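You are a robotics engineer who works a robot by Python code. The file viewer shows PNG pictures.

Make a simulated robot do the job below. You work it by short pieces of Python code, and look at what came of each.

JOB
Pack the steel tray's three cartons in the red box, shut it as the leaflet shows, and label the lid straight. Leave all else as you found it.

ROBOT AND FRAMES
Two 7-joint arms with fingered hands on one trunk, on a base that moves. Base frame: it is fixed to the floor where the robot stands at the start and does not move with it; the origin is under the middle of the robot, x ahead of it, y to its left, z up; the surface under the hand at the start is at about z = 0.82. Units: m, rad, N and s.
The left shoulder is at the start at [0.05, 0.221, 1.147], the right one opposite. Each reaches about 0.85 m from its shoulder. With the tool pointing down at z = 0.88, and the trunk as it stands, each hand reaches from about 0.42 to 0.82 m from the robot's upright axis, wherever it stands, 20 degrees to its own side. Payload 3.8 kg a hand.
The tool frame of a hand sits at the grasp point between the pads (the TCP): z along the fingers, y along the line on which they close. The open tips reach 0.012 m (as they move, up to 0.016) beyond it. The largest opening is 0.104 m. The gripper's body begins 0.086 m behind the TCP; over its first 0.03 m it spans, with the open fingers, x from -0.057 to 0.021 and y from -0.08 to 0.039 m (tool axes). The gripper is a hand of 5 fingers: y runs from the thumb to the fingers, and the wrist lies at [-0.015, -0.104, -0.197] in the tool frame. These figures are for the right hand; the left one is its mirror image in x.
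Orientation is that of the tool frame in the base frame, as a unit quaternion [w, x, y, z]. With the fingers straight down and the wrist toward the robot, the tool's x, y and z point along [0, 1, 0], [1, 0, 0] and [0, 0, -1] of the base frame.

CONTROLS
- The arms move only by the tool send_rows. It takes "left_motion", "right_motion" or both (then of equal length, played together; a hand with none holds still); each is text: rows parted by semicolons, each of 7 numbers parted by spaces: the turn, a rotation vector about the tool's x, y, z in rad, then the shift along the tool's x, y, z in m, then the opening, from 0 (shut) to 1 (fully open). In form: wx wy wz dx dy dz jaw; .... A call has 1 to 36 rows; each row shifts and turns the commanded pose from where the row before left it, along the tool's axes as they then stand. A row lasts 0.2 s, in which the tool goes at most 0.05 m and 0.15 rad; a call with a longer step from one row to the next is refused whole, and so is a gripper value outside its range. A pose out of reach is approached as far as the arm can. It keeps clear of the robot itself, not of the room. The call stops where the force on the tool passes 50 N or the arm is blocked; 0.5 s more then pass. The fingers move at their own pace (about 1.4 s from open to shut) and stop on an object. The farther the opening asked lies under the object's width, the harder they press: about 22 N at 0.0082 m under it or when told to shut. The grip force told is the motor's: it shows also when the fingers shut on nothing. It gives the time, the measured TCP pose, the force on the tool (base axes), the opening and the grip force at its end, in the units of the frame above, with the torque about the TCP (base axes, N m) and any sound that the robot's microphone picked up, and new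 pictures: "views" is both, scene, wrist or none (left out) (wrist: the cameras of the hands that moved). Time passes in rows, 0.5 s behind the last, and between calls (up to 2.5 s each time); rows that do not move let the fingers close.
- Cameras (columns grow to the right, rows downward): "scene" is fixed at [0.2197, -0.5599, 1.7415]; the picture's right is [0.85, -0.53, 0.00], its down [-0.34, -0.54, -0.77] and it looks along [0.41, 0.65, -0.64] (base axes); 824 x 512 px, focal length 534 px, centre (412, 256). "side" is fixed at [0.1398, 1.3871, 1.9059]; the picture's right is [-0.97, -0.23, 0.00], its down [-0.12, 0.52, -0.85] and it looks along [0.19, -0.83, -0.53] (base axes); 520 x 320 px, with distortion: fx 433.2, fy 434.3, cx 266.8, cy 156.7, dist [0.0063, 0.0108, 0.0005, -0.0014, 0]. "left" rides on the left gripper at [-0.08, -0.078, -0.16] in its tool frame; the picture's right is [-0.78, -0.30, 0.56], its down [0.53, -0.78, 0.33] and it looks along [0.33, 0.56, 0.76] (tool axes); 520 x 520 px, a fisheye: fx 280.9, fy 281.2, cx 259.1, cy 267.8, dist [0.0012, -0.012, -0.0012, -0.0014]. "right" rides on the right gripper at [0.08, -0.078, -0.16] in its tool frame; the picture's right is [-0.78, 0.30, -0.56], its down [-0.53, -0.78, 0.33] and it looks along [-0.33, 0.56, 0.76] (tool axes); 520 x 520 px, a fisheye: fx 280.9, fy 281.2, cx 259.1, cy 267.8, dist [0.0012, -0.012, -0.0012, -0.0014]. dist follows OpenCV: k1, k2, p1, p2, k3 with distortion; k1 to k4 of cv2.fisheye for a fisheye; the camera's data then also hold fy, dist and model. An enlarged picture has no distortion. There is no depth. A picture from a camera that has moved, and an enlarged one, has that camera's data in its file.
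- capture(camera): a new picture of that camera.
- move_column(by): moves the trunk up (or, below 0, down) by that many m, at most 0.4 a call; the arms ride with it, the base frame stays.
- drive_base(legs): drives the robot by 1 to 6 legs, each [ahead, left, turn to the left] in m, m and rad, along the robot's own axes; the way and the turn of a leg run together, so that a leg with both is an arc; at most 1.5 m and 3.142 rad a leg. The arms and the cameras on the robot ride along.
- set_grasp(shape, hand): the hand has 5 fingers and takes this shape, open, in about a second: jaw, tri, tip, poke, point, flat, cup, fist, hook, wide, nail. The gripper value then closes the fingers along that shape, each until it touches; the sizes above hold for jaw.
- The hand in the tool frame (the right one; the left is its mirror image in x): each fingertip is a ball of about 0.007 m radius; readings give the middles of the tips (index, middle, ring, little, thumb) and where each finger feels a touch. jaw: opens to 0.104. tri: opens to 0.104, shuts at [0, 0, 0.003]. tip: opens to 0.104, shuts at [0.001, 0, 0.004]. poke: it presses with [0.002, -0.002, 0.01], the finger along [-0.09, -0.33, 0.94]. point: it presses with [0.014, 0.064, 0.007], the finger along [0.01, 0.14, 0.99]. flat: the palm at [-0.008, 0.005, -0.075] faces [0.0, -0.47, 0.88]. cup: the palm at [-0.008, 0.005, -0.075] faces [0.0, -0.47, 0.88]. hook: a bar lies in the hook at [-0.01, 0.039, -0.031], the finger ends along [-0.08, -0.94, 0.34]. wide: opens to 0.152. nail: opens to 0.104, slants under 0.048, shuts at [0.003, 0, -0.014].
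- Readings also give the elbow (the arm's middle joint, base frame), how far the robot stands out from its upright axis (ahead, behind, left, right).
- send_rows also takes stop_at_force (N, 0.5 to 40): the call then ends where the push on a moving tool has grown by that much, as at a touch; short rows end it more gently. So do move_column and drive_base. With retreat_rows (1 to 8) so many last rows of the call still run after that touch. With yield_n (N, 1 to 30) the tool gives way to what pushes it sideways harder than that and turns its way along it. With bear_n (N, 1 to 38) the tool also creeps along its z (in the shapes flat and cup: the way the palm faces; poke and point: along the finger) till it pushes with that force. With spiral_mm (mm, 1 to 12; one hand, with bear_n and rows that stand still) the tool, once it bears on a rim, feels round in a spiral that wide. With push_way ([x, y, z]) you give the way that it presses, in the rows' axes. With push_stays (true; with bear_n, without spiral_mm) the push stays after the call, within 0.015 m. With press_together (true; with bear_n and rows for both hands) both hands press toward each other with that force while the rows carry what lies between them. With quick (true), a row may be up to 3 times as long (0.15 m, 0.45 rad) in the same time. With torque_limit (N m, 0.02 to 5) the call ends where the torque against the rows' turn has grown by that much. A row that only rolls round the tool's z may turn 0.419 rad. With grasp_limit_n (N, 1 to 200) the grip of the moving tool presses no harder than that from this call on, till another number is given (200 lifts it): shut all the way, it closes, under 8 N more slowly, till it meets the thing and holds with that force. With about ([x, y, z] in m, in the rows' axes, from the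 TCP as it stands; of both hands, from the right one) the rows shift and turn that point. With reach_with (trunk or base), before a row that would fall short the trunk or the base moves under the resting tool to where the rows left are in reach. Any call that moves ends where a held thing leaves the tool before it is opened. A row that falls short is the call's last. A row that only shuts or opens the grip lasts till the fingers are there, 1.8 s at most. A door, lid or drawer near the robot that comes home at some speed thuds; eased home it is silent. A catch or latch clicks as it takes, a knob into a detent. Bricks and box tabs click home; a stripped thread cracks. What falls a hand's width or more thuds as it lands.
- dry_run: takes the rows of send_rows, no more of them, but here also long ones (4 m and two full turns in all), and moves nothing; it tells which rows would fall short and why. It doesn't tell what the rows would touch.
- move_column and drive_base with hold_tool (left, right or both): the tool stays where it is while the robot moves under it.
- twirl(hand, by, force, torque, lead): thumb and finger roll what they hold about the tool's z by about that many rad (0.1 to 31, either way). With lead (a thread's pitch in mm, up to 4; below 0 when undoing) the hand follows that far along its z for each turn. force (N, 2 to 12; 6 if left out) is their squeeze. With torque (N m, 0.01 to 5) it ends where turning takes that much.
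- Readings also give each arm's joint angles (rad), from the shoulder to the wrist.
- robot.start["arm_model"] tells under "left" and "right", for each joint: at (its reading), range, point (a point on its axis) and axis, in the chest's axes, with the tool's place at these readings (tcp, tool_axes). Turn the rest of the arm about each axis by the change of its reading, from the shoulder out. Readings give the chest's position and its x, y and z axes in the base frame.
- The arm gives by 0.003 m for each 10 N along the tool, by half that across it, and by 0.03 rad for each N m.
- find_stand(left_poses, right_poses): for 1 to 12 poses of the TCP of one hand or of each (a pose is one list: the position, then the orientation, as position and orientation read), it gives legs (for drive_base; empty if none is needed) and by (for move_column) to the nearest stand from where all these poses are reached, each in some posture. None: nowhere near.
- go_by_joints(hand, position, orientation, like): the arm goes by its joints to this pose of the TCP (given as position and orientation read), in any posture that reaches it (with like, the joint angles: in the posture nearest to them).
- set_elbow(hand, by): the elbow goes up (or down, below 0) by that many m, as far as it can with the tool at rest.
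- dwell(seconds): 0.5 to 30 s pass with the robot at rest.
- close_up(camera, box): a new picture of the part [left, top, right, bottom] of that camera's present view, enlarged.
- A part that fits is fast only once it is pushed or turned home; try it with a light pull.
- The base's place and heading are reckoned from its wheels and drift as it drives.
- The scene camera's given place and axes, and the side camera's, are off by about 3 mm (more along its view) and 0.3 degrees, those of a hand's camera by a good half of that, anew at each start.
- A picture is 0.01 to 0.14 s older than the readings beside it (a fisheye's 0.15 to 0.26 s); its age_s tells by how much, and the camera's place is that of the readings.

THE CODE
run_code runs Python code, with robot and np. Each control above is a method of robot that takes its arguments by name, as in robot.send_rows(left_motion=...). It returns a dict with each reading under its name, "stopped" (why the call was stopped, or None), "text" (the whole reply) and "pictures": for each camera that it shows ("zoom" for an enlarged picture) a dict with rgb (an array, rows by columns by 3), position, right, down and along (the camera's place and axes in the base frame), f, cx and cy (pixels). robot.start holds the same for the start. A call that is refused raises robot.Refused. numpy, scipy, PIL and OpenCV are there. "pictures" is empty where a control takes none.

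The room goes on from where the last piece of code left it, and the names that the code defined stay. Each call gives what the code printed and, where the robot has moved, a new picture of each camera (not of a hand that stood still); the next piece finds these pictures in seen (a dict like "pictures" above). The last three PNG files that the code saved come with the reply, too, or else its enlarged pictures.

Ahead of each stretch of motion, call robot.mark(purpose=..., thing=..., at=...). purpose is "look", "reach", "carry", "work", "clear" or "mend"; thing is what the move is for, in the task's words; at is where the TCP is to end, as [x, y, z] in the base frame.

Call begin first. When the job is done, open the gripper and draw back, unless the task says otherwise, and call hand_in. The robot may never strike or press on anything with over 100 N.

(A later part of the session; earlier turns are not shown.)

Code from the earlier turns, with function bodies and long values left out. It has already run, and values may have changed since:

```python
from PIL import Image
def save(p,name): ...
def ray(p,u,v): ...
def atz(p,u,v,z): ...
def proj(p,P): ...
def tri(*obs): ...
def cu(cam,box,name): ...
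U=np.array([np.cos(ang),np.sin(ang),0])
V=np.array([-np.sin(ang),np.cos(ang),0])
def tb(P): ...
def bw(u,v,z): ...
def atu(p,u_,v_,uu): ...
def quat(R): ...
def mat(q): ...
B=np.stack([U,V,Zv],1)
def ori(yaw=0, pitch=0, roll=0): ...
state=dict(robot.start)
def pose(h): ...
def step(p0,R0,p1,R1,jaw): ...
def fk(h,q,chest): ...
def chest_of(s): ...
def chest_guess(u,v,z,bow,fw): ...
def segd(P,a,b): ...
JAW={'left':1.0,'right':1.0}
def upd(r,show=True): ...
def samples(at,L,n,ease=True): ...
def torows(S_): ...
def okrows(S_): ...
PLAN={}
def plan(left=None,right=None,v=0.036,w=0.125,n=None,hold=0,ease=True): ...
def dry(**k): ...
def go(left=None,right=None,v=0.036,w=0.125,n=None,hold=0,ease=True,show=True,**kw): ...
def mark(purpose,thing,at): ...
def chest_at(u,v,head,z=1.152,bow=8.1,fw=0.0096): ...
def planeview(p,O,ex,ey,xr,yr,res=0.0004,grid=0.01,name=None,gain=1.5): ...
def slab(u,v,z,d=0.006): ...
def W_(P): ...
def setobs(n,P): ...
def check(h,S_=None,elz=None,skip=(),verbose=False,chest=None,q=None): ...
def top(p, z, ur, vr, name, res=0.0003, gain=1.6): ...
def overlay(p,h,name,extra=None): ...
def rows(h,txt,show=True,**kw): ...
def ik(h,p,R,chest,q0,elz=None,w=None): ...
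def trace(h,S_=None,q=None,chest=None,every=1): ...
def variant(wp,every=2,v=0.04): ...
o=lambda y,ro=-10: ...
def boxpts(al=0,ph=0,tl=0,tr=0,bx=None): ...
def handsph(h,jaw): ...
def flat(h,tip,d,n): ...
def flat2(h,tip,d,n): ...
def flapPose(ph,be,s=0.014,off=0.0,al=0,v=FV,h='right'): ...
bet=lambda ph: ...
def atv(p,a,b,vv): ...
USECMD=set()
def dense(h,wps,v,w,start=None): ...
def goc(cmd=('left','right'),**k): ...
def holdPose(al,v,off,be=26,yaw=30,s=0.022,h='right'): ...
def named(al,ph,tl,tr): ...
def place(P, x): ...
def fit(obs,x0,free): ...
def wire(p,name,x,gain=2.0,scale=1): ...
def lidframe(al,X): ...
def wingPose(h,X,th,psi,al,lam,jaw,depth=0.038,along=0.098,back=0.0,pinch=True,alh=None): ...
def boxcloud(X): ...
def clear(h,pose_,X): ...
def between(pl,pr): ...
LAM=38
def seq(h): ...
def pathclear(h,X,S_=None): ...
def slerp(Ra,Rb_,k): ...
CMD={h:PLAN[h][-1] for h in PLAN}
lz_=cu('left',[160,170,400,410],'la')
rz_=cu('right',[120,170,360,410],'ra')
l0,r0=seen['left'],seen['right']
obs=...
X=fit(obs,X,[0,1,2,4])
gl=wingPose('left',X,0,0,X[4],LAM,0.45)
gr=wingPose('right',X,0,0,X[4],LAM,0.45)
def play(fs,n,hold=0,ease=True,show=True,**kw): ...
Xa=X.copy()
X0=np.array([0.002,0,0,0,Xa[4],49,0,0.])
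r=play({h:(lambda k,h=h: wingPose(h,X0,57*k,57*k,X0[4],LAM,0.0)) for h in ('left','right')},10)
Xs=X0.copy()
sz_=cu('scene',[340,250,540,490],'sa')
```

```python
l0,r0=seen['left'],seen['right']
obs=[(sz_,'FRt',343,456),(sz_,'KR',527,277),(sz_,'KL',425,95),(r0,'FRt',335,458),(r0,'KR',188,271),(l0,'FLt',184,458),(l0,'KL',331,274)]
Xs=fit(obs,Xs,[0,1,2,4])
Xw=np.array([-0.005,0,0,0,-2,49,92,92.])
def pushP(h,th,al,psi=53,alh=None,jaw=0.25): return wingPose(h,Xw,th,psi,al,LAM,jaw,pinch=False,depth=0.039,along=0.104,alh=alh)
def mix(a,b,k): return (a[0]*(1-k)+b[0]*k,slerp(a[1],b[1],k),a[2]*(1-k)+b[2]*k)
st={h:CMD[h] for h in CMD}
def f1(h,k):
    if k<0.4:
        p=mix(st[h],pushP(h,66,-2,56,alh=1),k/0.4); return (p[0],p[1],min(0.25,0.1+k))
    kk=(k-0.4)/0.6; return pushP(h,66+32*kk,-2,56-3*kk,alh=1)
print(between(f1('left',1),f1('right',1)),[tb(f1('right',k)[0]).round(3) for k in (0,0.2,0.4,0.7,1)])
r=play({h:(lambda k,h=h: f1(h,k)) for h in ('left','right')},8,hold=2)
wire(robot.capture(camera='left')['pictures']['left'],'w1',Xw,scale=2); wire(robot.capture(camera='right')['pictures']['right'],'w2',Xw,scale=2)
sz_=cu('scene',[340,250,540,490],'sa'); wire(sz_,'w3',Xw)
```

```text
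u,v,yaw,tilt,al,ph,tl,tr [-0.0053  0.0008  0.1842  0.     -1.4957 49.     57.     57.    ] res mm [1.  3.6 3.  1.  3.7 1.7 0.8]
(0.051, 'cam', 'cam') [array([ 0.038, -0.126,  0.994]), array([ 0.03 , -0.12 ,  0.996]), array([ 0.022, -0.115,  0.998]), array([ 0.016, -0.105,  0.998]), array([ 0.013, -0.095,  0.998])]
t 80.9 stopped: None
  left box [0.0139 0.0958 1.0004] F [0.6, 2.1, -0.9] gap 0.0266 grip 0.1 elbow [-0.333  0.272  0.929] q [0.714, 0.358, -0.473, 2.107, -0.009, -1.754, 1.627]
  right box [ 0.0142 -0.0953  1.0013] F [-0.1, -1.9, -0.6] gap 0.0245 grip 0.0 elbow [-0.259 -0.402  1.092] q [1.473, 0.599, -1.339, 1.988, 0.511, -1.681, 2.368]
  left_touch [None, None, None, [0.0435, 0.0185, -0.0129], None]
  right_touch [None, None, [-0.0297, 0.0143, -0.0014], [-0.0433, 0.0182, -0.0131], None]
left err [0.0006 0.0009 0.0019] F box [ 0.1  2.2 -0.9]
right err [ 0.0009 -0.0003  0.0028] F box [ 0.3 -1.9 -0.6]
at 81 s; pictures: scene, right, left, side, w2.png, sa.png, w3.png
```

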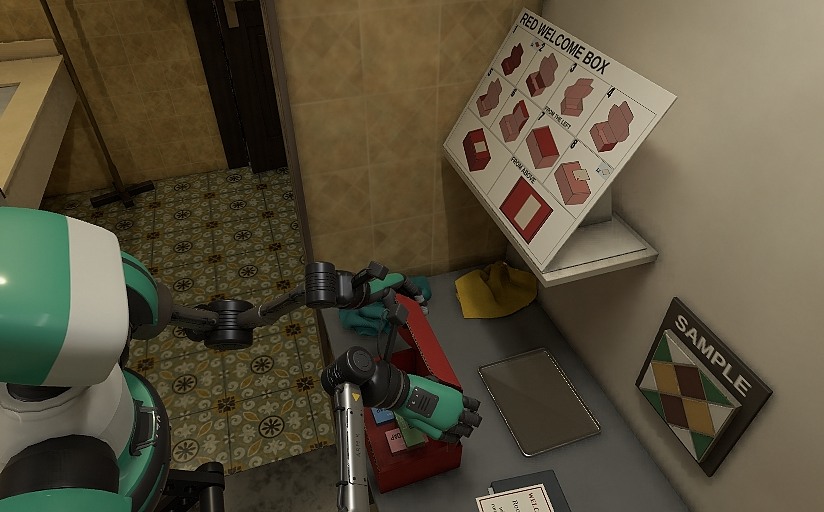

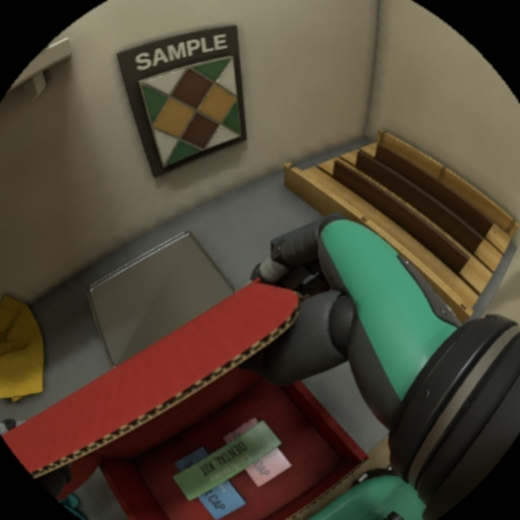

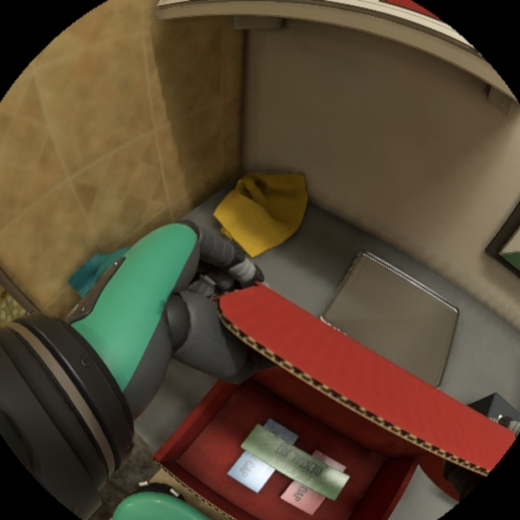

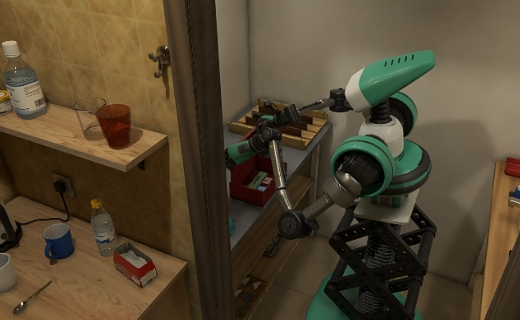

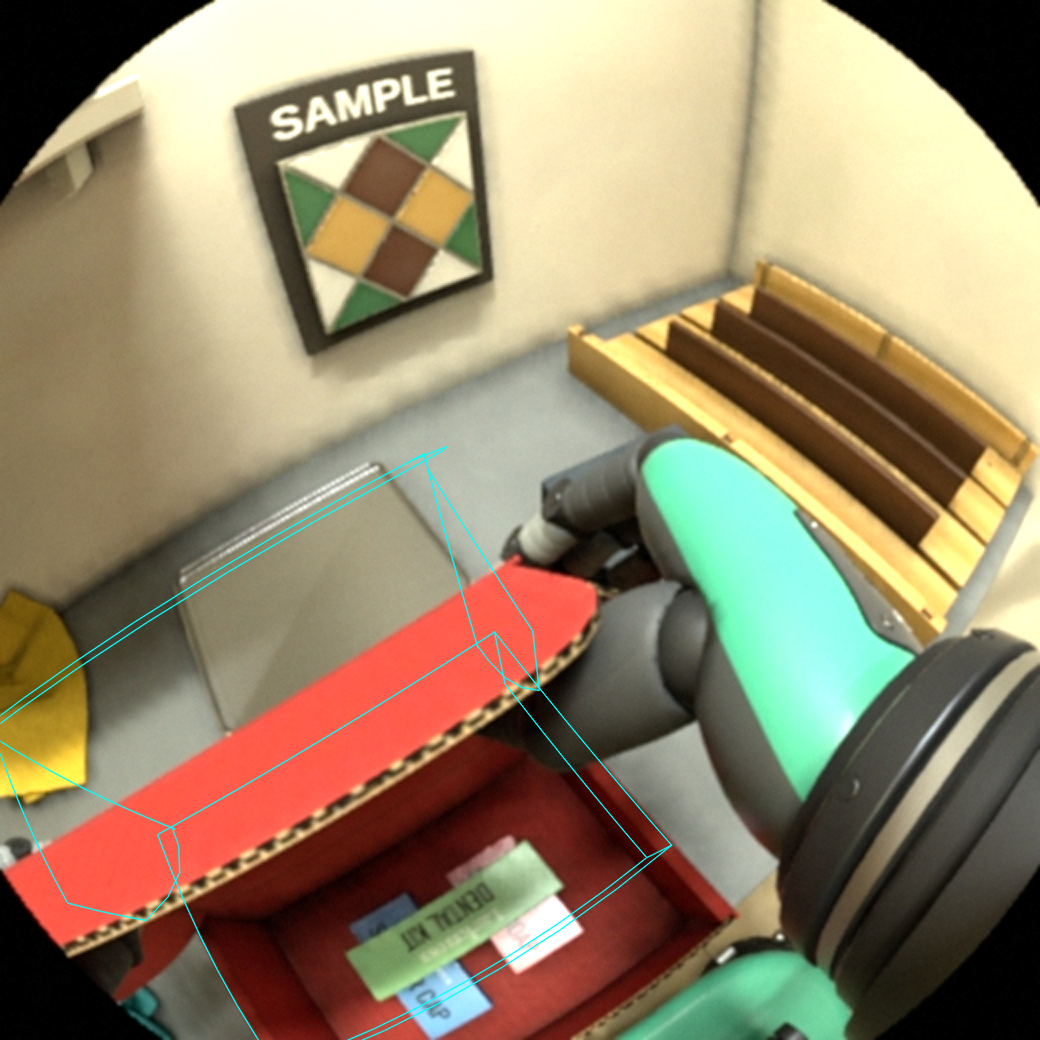

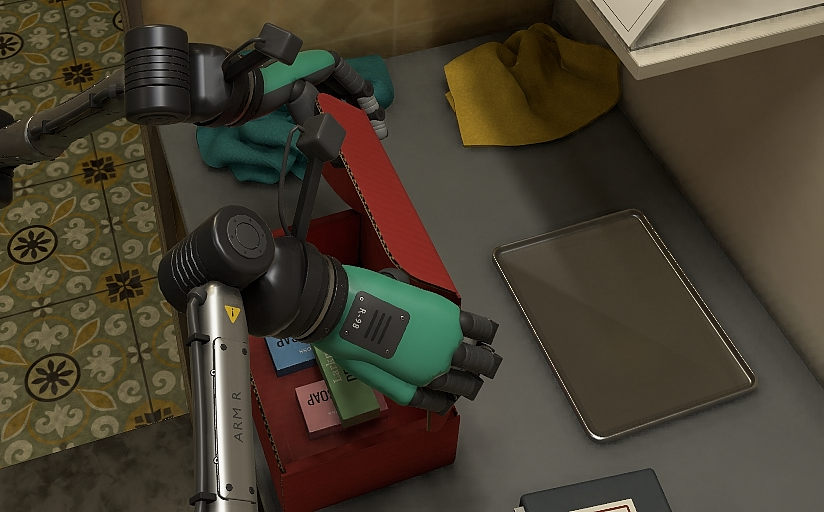

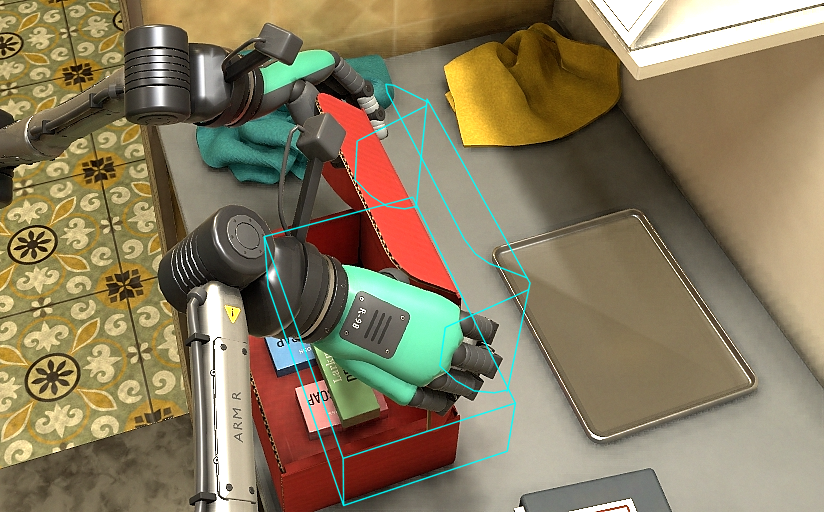

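```python
for h in ('left','right'):
    p,R=pose(h); print(h,'tips',[tb(p+R@np.array(t_)).round(4) for t_ in state[h+'_fingertips']]); print('touch',[tb(p+R@np.array(t_)).round(4) for t_ in state[h+'_touch'] if t_])
sz_=cu('scene',[340,280,500,512],'sa'); lz_=cu('left',[140,230,520,520],'la'); rz_=cu('right',[0,230,380,520],'ra')
```

```text
left tips [array([0.0315, 0.1069, 1.0014]), array([0.0206, 0.1163, 0.9901]), array([0.0096, 0.1243, 0.9845]), array([-0.0044,  0.1385,  0.9833]), array([0.0025, 0.078 , 0.9972])]
touch [array([-0.0084,  0.136 ,  0.9834])]
right tips [array([ 0.0326, -0.1065,  1.0025]), array([ 0.0206, -0.1148,  0.991 ]), array([ 0.0092, -0.1242,  0.9842]), array([-0.0041, -0.1377,  0.9846]), array([ 0.0033, -0.0773,  0.9983])]
touch [array([ 0.0038, -0.1213,  0.9839]), array([-0.0081, -0.1352,  0.9845])]
at 81 s; pictures: sa.png, la.png, ra.png
```

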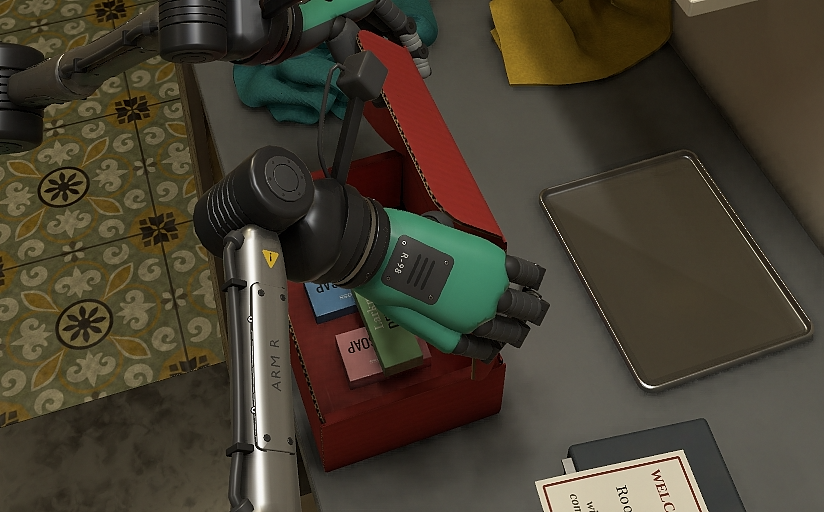

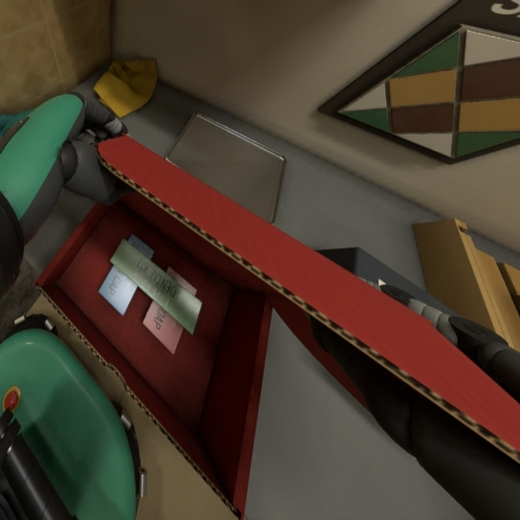

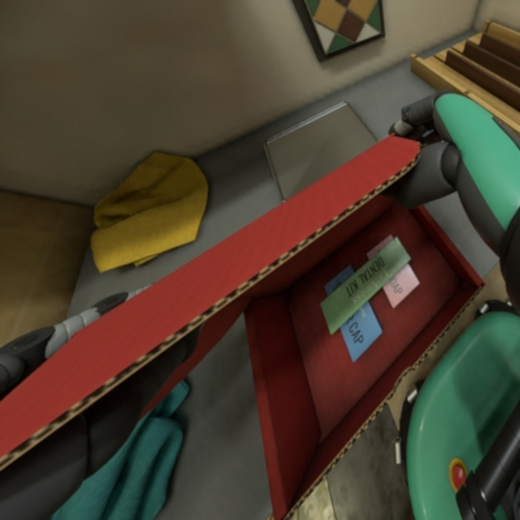

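```python
obs=[(sz_,'FRt',322,423),(sz_,'FRb',327,472),(sz_,'BRb',500,412),(sz_,'BRt',505,364),(sz_,'KR',506,242),(sz_,'WR2',472,379),
 (lz_,'FLt',35,284),(lz_,'BRt',274,308),(lz_,'KL',128,135),(rz_,'FRt',485,285),(rz_,'BLt',243,312),(rz_,'KR',392,134)]
Xs=fit(obs,[-0.05,0,0,0,0,49,50,50],[0,1,2,3,4,7])
Xs[6]=Xs[7]
wire(sz_,'w3',Xs); wire(lz_,'w1',Xs); wire(rz_,'w2',Xs)
print({k:place(v,Xs)[0].round(3) for k,v in named(*Xs[4:]).items()})
```

```text
u,v,yaw,tilt,al,ph,tl,tr [-0.0565  0.0012  0.8075 -0.4153 -0.7837 49.     50.     41.866 ] res mm [3.8 3.5 3.6 4.5 1.4 2.2 3.4 7.5 5.9 1.6 6.4 2.3]
{'FLt': array([-0.134,  0.117,  0.895]), 'FRt': array([-0.13 , -0.116,  0.895]), 'BLt': array([0.013, 0.119, 0.896]), 'BRt': array([ 0.017, -0.114,  0.896]), 'FLb': array([-0.133,  0.117,  0.819]), 'FRb': array([-0.13 , -0.116,  0.819]), 'BRb': array([ 0.019, -0.114,  0.82 ]), 'BLb': array([0.016, 0.119, 0.82 ]), 'KL': array([0.015, 0.106, 1.039]), 'KR': array([ 0.018, -0.102,  1.039]), 'EL': array([-0.033,  0.083,  1.081]), 'ER': array([-0.031, -0.079,  1.081]), 'CL': array([-0.029,  0.096,  1.078]), 'CR': array([-0.027, -0.092,  1.078]), 'WL': array([-0.029,  0.154,  1.008]), 'WL2': array([-0.03 ,  0.154,  0.958]), 'WR': array([-0.025, -0.151,  1.008]), 'WR2': array([-0.025, -0.151,  0.958])}
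at 81 s; pictures: w3.png, w1.png, w2.png
```

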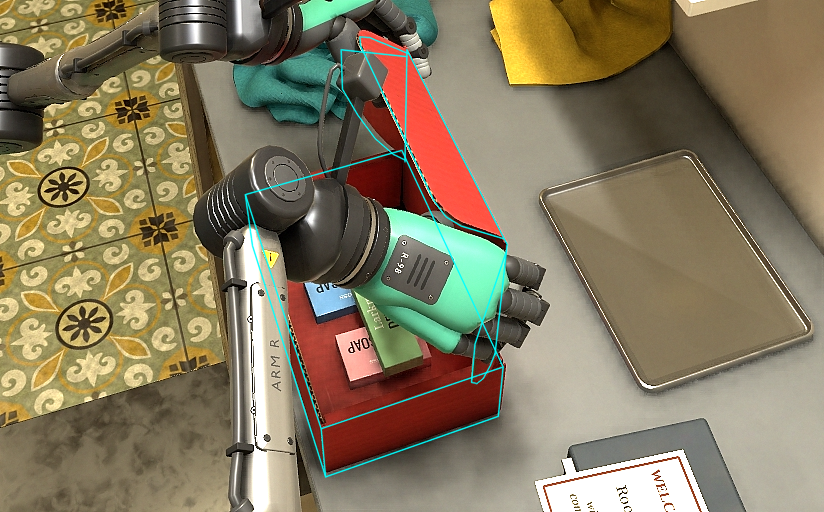

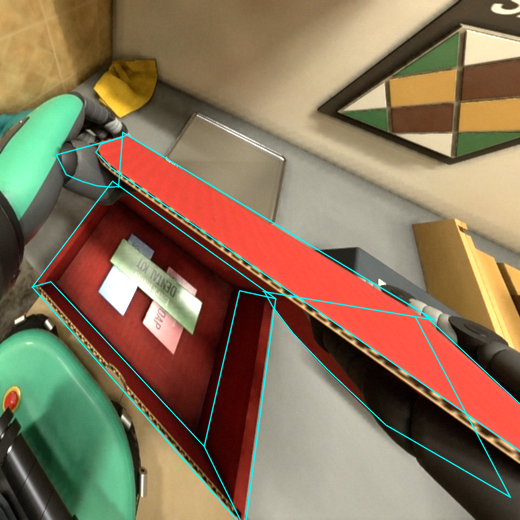

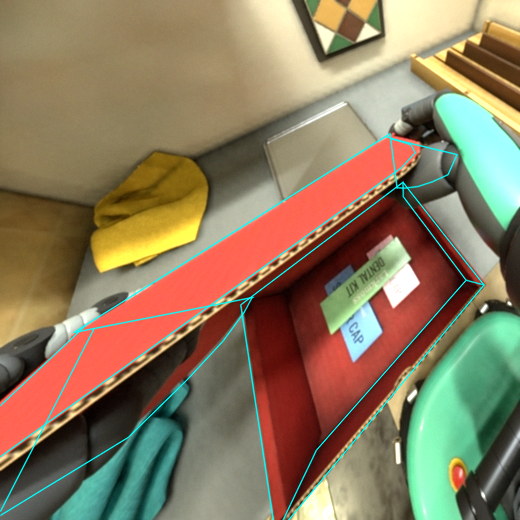

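```python
Xt=np.array([-0.005,0,0,0,0,49,92,92.])
for lam in (38,50,60):
  for psi in (62,68,74):
    out=[]
    for al,alh in ((0,0),(45,25),(45,36)):
        Xs_=Xt.copy(); Xs_[4]=al
        pl=wingPose('left',Xs_,92,psi,al,lam,0.03,alh=alh,along=0.103); pr=wingPose('right',Xs_,92,psi,al,lam,0.03,alh=alh,along=0.103)
        c=clear('right',pr,Xs_); c.pop('lid',0); out.append(c)
    print(lam,psi,between(pl,pr),out)
```

```text
38 62 (0.041, 'wrist', 'wrist') [{'wingR': (-0.006, 'thumb')}, {'flap': (0.004, 'thumb'), 'wingR': (-0.006, 'thumb'), 'walls': (0.012, 'finger')}, {'flap': (0.018, 'thumb'), 'wingR': (-0.006, 'thumb'), 'walls': (0.01, 'finger')}]
38 68 (0.006, 'wrist', 'wrist') [{'wingR': (-0.004, 'thumb')}, {'flap': (0.003, 'thumb'), 'wingR': (-0.004, 'thumb'), 'walls': (0.008, 'finger')}, {'flap': (0.017, 'thumb'), 'wingR': (-0.004, 'thumb'), 'walls': (0.005, 'finger')}]
38 74 (-0.028, 'wrist', 'wrist') [{'wingR': (-0.003, 'thumb')}, {'flap': (0.002, 'thumb'), 'wingR': (-0.003, 'thumb'), 'walls': (0.005, 'finger')}, {'flap': (0.015, 'thumb'), 'wingR': (-0.003, 'thumb'), 'walls': (0.001, 'finger')}]
50 62 (0.067, 'wrist', 'wrist') [{'wingR': (-0.007, 'thumb')}, {'flap': (0.019, 'thumb'), 'wingR': (-0.007, 'thumb'), 'walls': (0.007, 'finger')}, {'wingR': (-0.007, 'thumb'), 'walls': (0.006, 'finger')}]
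50 68 (0.027, 'wrist', 'wrist') [{'wingR': (-0.005, 'thumb')}, {'flap': (0.017, 'thumb'), 'wingR': (-0.005, 'thumb'), 'walls': (0.003, 'finger')}, {'wingR': (-0.005, 'thumb'), 'walls': (0.002, 'finger')}]
50 74 (-0.013, 'wrist', 'wrist') [{'wingR': (-0.004, 'thumb')}, {'flap': (0.016, 'thumb'), 'wingR': (-0.003, 'thumb'), 'walls': (-0.001, 'finger')}, {'wingR': (-0.004, 'thumb'), 'walls': (-0.001, 'finger')}]
60 62 (0.084, 'wrist', 'wrist') [{'wingR': (-0.008, 'thumb')}, {'wingR': (-0.008, 'thumb'), 'walls': (0.003, 'finger')}, {'wingR': (-0.008, 'thumb'), 'walls': (0.003, 'finger')}]
60 68 (0.04, 'wrist', 'wrist') [{'wingR': (-0.006, 'thumb')}, {'wingR': (-0.006, 'thumb'), 'walls': (0.0, 'finger')}, {'wingR': (-0.006, 'thumb'), 'walls': (-0.0, 'finger')}]
60 74 (-0.003, 'wrist', 'wrist') [{'wingR': (-0.004, 'thumb')}, {'wingR': (-0.004, 'thumb'), 'walls': (-0.003, 'finger')}, {'wingR': (-0.004, 'thumb'), 'walls': (-0.003, 'finger')}]
at 81 s; pictures: none, as the robot has not moved
```

```python
LAM=45; DEP,ALO=0.048,0.104
Xr=np.array([-0.056,0.001,0.5,0,-0.5,49,31,31.])
wps={}
for h,s_ in (('left',1),('right',-1)):
    p,R,j=CMD[h]; tgt=wingPose(h,Xr,32,34,-0.5,LAM,0.36,depth=DEP,along=ALO)
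    wps[h]=[(p+0.004*U+s_*0.017*V,slerp(R,tgt[1],0.3),0.27),(p*0.25+tgt[0]*0.75+0.003*U,slerp(R,tgt[1],0.8),0.34),tgt]
    print(h,tb(p),tb(tgt[0]))
USECMD.update(CMD); m=plan(left=wps['left'],right=wps['right'],v=0.012,w=0.08); USECMD.clear()
for i,pz in enumerate(PLAN['right']): print(i,tb(pz[0]).round(3),clear('right',pz,Xr))
```

```text
left [0.0133 0.0949 0.9985] [-0.0107  0.1482  1.0007]
right [ 0.0133 -0.0949  0.9985] [-0.0081 -0.1453  1.0007]
0 [ 0.013 -0.095  0.998] {'lid': (0.005, 'finger'), 'flap': (0.007, 'thumb'), 'wingR': (-0.005, 'finger')}
1 [ 0.016 -0.1    0.998] {'lid': (0.006, 'thumb'), 'flap': (0.007, 'thumb'), 'wingR': (-0.006, 'finger')}
2 [ 0.017 -0.111  0.998] {'lid': (0.006, 'thumb'), 'flap': (0.012, 'thumb'), 'wingR': (0.004, 'finger')}
3 [ 0.014 -0.119  0.999] {'lid': (0.011, 'thumb'), 'flap': (0.023, 'thumb'), 'wingR': (0.009, 'thumb')}
4 [ 0.006 -0.127  1.   ] {'lid': (0.023, 'thumb'), 'wingR': (0.013, 'finger')}
5 [-0.002 -0.136  1.   ] {'wingR': (0.015, 'finger')}
6 [-0.006 -0.142  1.001] {'wingR': (0.016, 'finger')}
7 [-0.008 -0.145  1.001] {'wingR': (0.017, 'finger')}
at 81 s; pictures: none, as the robot has not moved
```

```python
mark('mend','side wings of the red box',wps['right'][-1][0])
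r=goc(left=wps['left'],right=wps['right'],v=0.012,w=0.08)
l0=robot.capture(camera='left')['pictures']['left']; r0=robot.capture(camera='right')['pictures']['right']
wire(l0,'w1',Xr,scale=2); wire(r0,'w2',Xr,scale=2)
sz_=cu('scene',[330,270,520,512],'sa'); wire(sz_,'w3',Xr)
import os
for n_ in ('w3','w1','w2'): Image.open(n_+'.png').save(n_+'b.png')
```

```text
t 82.9 stopped: None
  left box [-0.0115  0.1495  1.0023] F [-0.9, -0.7, -0.4] gap 0.0363 grip 0.0 elbow [-0.401  0.334  0.92 ] q [0.457, 0.562, -0.105, 2.225, 0.487, -1.431, 1.342]
  right box [-0.007  -0.1457  1.0032] F [0.9, -0.4, 0.2] gap 0.0349 grip 0.1 elbow [-0.341 -0.497  1.101] q [1.388, 1.021, -1.269, 2.194, 0.625, -1.159, 2.128]
at 83 s; pictures: scene, right, left, side, w3b.png, w1b.png, w2b.png
```

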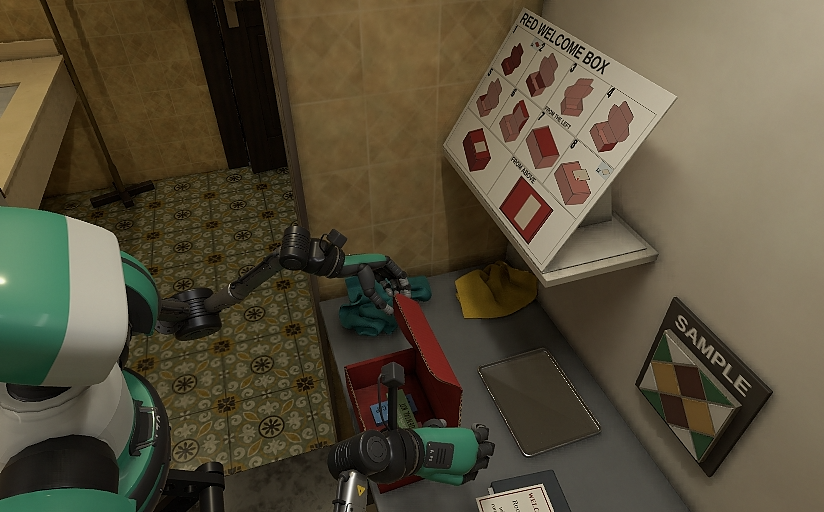

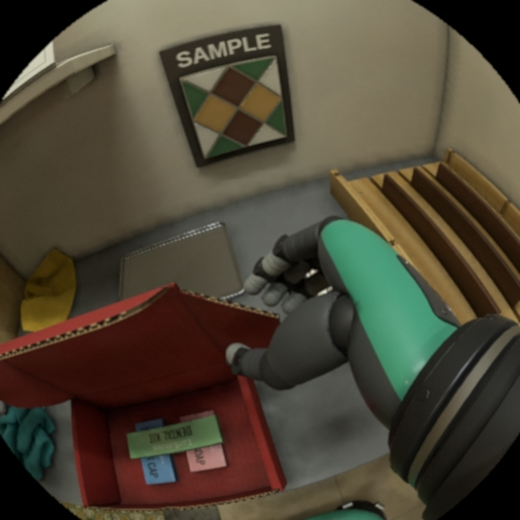

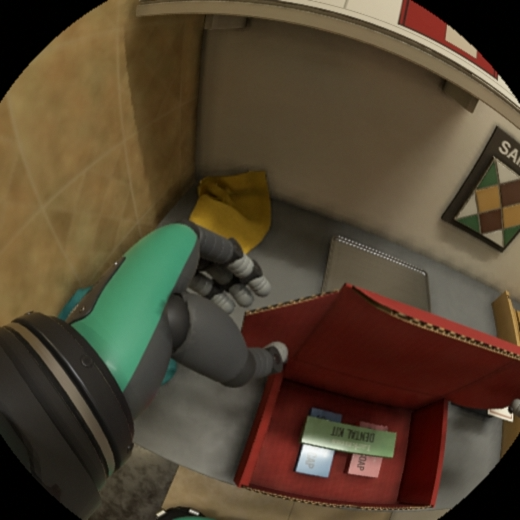

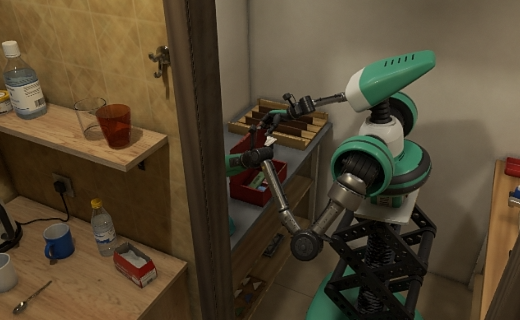

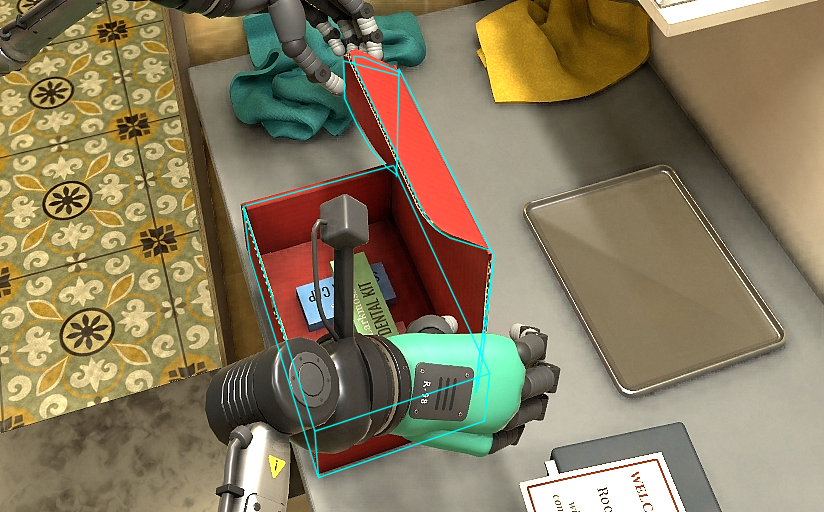

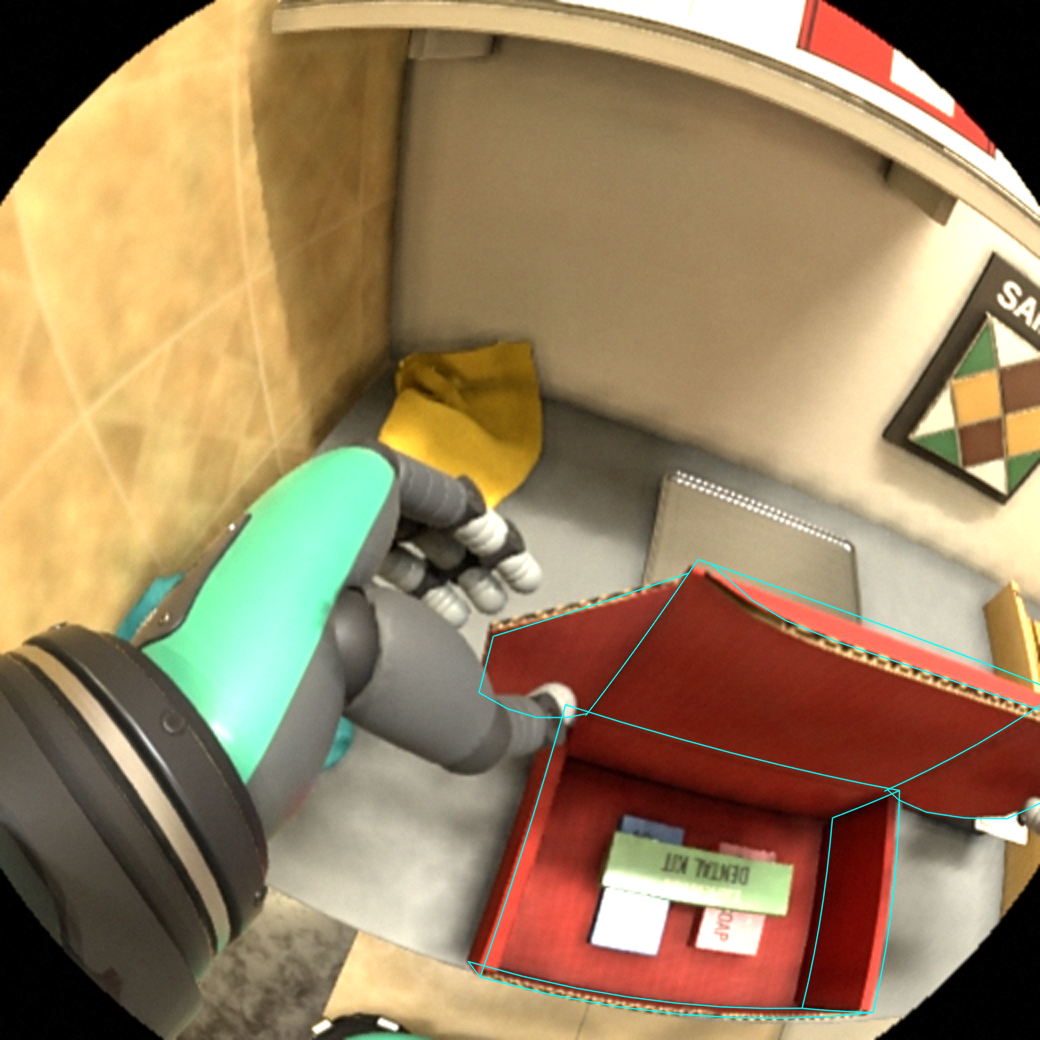

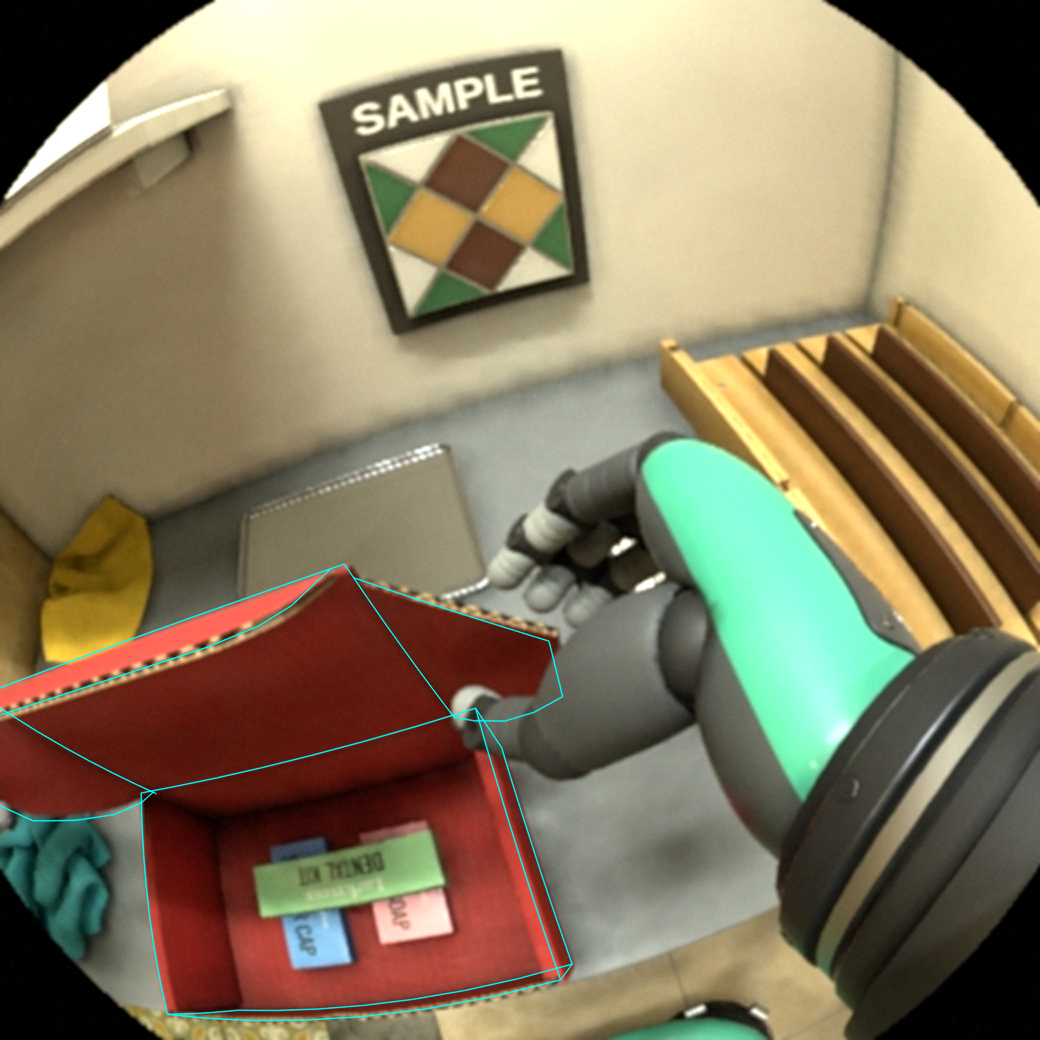

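```python
g={h:wingPose(h,Xr,31,33,-0.5,LAM,0.2,depth=DEP-0.002,along=ALO-0.002) for h in CMD}
r=goc(left=[g['left']],right=[g['right']],n=2,ease=False,show=False)
r=upd(robot.send_rows(left_motion='0 0 0 0 0 0 0',right_motion='0 0 0 0 0 0 0',grasp_limit_n=15,views='none'))
for h in CMD: CMD[h]=(CMD[h][0],CMD[h][1],0.0); JAW[h]=0.0
Xt=np.array([-0.005,0,0,0,-0.5,49,92,92.])
def PP(h,Xb,th,psi,al,alh=None): return wingPose(h,Xb,th,psi,al,LAM,0.0,depth=DEP-0.002,along=ALO-0.002,alh=alh)
S_all={h:[CMD[h]]+[PP(h,Xr+(Xt-Xr)*k,31+34*k,33+32*k,-0.5) for k in np.linspace(0,1,7)[1:]]+[PP(h,Xt,65+28*k,65,-0.5) for k in np.linspace(0,1,5)[1:]]+[PP(h,Xt,93,65,42*k,alh=32*k) for k in np.linspace(0,1,9)[1:]] for h in CMD}
print(robot.dry_run(**{h+'_motion':'; '.join(torows(S_all[h])) for h in CMD})['text'][:400])
for h in CMD: trace(h,S_all[h],every=6)
print(between(S_all['left'][-1],S_all['right'][-1]))
```

```text
t 85.6 stopped: None
  left box [-0.0099  0.1483  0.9995] F [-1.3, -1.5, 0.1] gap 0.0 grip 15.3 elbow [-0.402  0.334  0.921] q [0.454, 0.564, -0.108, 2.217, 0.494, -1.415, 1.326]
  right box [-0.0051 -0.1438  1.0005] F [1.2, 0.6, -0.1] gap 0.0001 grip 15.5 elbow [-0.339 -0.497  1.097] q [1.382, 1.019, -1.271, 2.183, 0.623, -1.14, 2.114]
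  left_touch [[-0.0054, 0.001, 0.0031], [0.0113, 0.0027, 0.0027], [0.0263, 0.0019, 0.0071], None, [-0.0011, -0.0021, 0.0025]]
  right_touch [[0.0062, -0.0004, 0.0036], [-0.0089, 0.0001, 0.0044], [-0.0273, 0.0008, 0.0005], None, [0.0009, -0.0028, 0.0029]]
every row is in reach
left fingertips at the last pose, as now bent (base frame): [[0.557, 0.042, 0.947], [0.556, 0.049, 0.93], [0.55, 0.053, 0.915], [0.538, 0.065, 0.906], [0.549, 0.035, 0.939]]
right fingertips at the last pose, as now bent (base frame): [[0.509, -0.161, 0.947], [0.505, -0.166, 0.932], [0.498, -0.172, 0.918], [0.482, -0.172, 0.906], [0.505, -0.151, 0.94]]
0 [-0.009  0.147  0.999] [ 0.45  0.56 -0.11  2.22  0.49 -1.41  1.33] [-0.4   0.33  0.92] 0.0 0.0
6 [0.024 0.124 0.999] [ 0.66  0.33 -0.45  2.09 -0.17 -1.75  1.78] [-0.34  0.26  0.92] 0.0 0.0
12 [0.001 0.103 0.988] [ 0.53  0.37 -0.55  2.2  -0.34 -1.64  1.92] [-0.38  0.27  0.9 ] 0.0 0.0
18 [-0.038  0.103  0.94 ] [ 0.2   0.55 -0.7   2.21 -0.93 -1.25  2.49] [-0.47  0.32  0.89] 0.0 0.0
0 [-0.006 -0.144  0.999] [ 1.38  1.02 -1.27  2.19  0.62 -1.13  2.12] [-0.34 -0.5   1.1 ] 0.0 0.0
6 [ 0.024 -0.124  0.999] [ 1.42  0.59 -1.33  1.97  0.4  -1.78  2.54] [-0.26 -0.4   1.08] 0.0 0.0
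12 [ 0.001 -0.103  0.988] [ 1.38  0.56 -1.43  2.06  0.2  -1.83  2.68] [-0.26 -0.39  1.07] 0.0 0.0
18 [-0.038 -0.103  0.94 ] [ 1.24  0.56 -1.76  2.07 -0.43 -1.89  3.  ] [-0.28 -0.39  1.02] 0.0 0.0
(0.035, 'wrist', 'wrist')
at 86 s; pictures: scene, right, left, side
```

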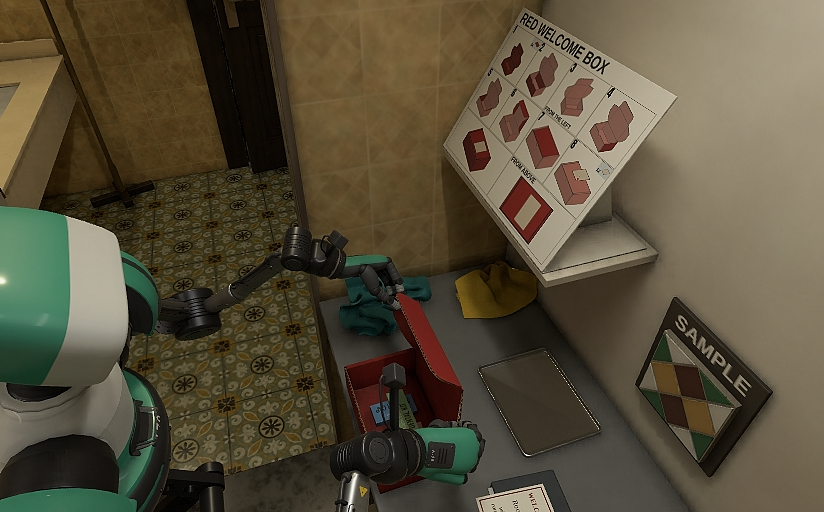

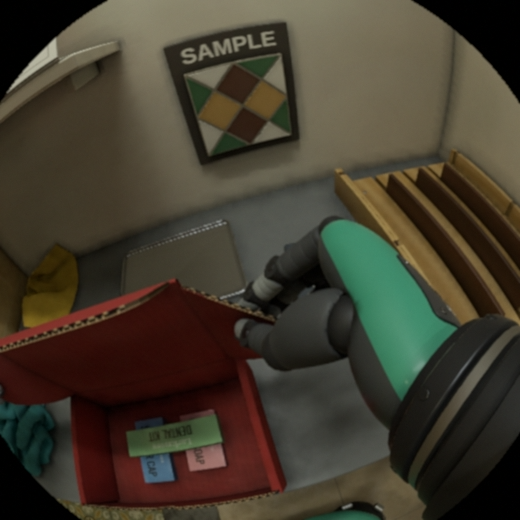

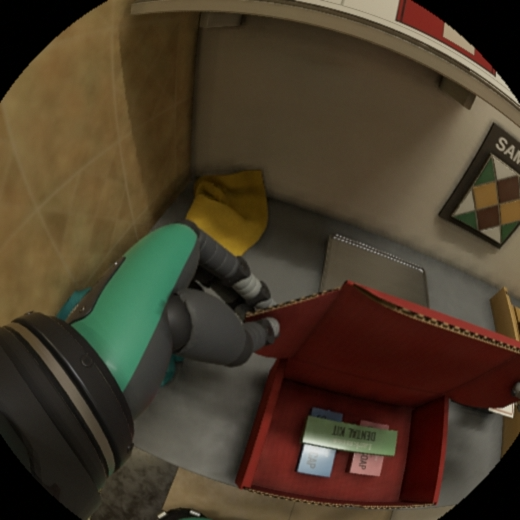

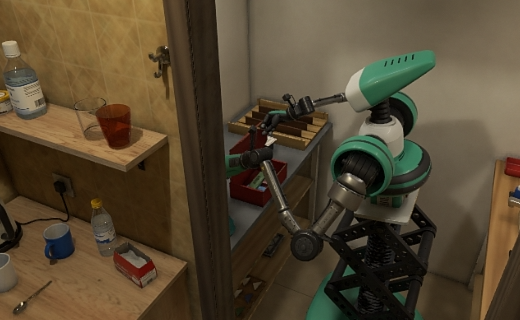

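```python
mark('work','side wings of the red box',PP('right',Xt,93,65,-0.5)[0])
def f2(h,k):
    th=31+51*k; kb=min(1,k/0.7); return PP(h,Xr+(Xt-Xr)*kb,th,min(33+ (th-31)*0.92,65),-0.5)
r=play({h:(lambda k,h=h: f2(h,k)) for h in ('left','right')},10,hold=1)
def look3(Xs,sbox=(330,270,520,512)):
    global l0,r0,sz_
    l0=robot.capture(camera='left')['pictures']['left']; r0=robot.capture(camera='right')['pictures']['right']; sz_=cu('scene',list(sbox),'sa')
    wire(sz_,'w3',Xs); wire(l0,'w1',Xs,scale=2); wire(r0,'w2',Xs,scale=2)
Xs=Xt.copy(); Xs[6:]=82; look3(Xs)
```

```text
t 88.3 stopped: None
  left box [0.0196 0.114  1.003 ] F [0.2, 3.4, 3.7] gap 0.0 grip 14.8 elbow [-0.34   0.255  0.919] q [0.686, 0.312, -0.487, 2.093, -0.201, -1.782, 1.792]
  right box [ 0.0216 -0.1149  1.0015] F [0.5, -4.7, 3.3] gap 0.0001 grip 15.0 elbow [-0.255 -0.386  1.085] q [1.442, 0.555, -1.344, 1.962, 0.403, -1.812, 2.564]
  left_touch [[-0.007, 0.003, 0.005], [0.0099, -0.0003, 0.0037], [0.0254, -0.003, 0.0017], None, [-0.0008, -0.0013, 0.0017]]
  right_touch [[0.0073, 0.0044, 0.0065], [-0.0089, -0.0009, 0.004], None, None, [0.0004, -0.0012, 0.0014]]
left err [-0.001   0.0025  0.0041] F box [-0.6  3.4  3.7]
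right err [ 0.001  -0.0035  0.0026] F box [ 1.6 -4.5  3.3]
at 88 s; pictures: scene, right, left, side, w3.png, w1.png, w2.png
```

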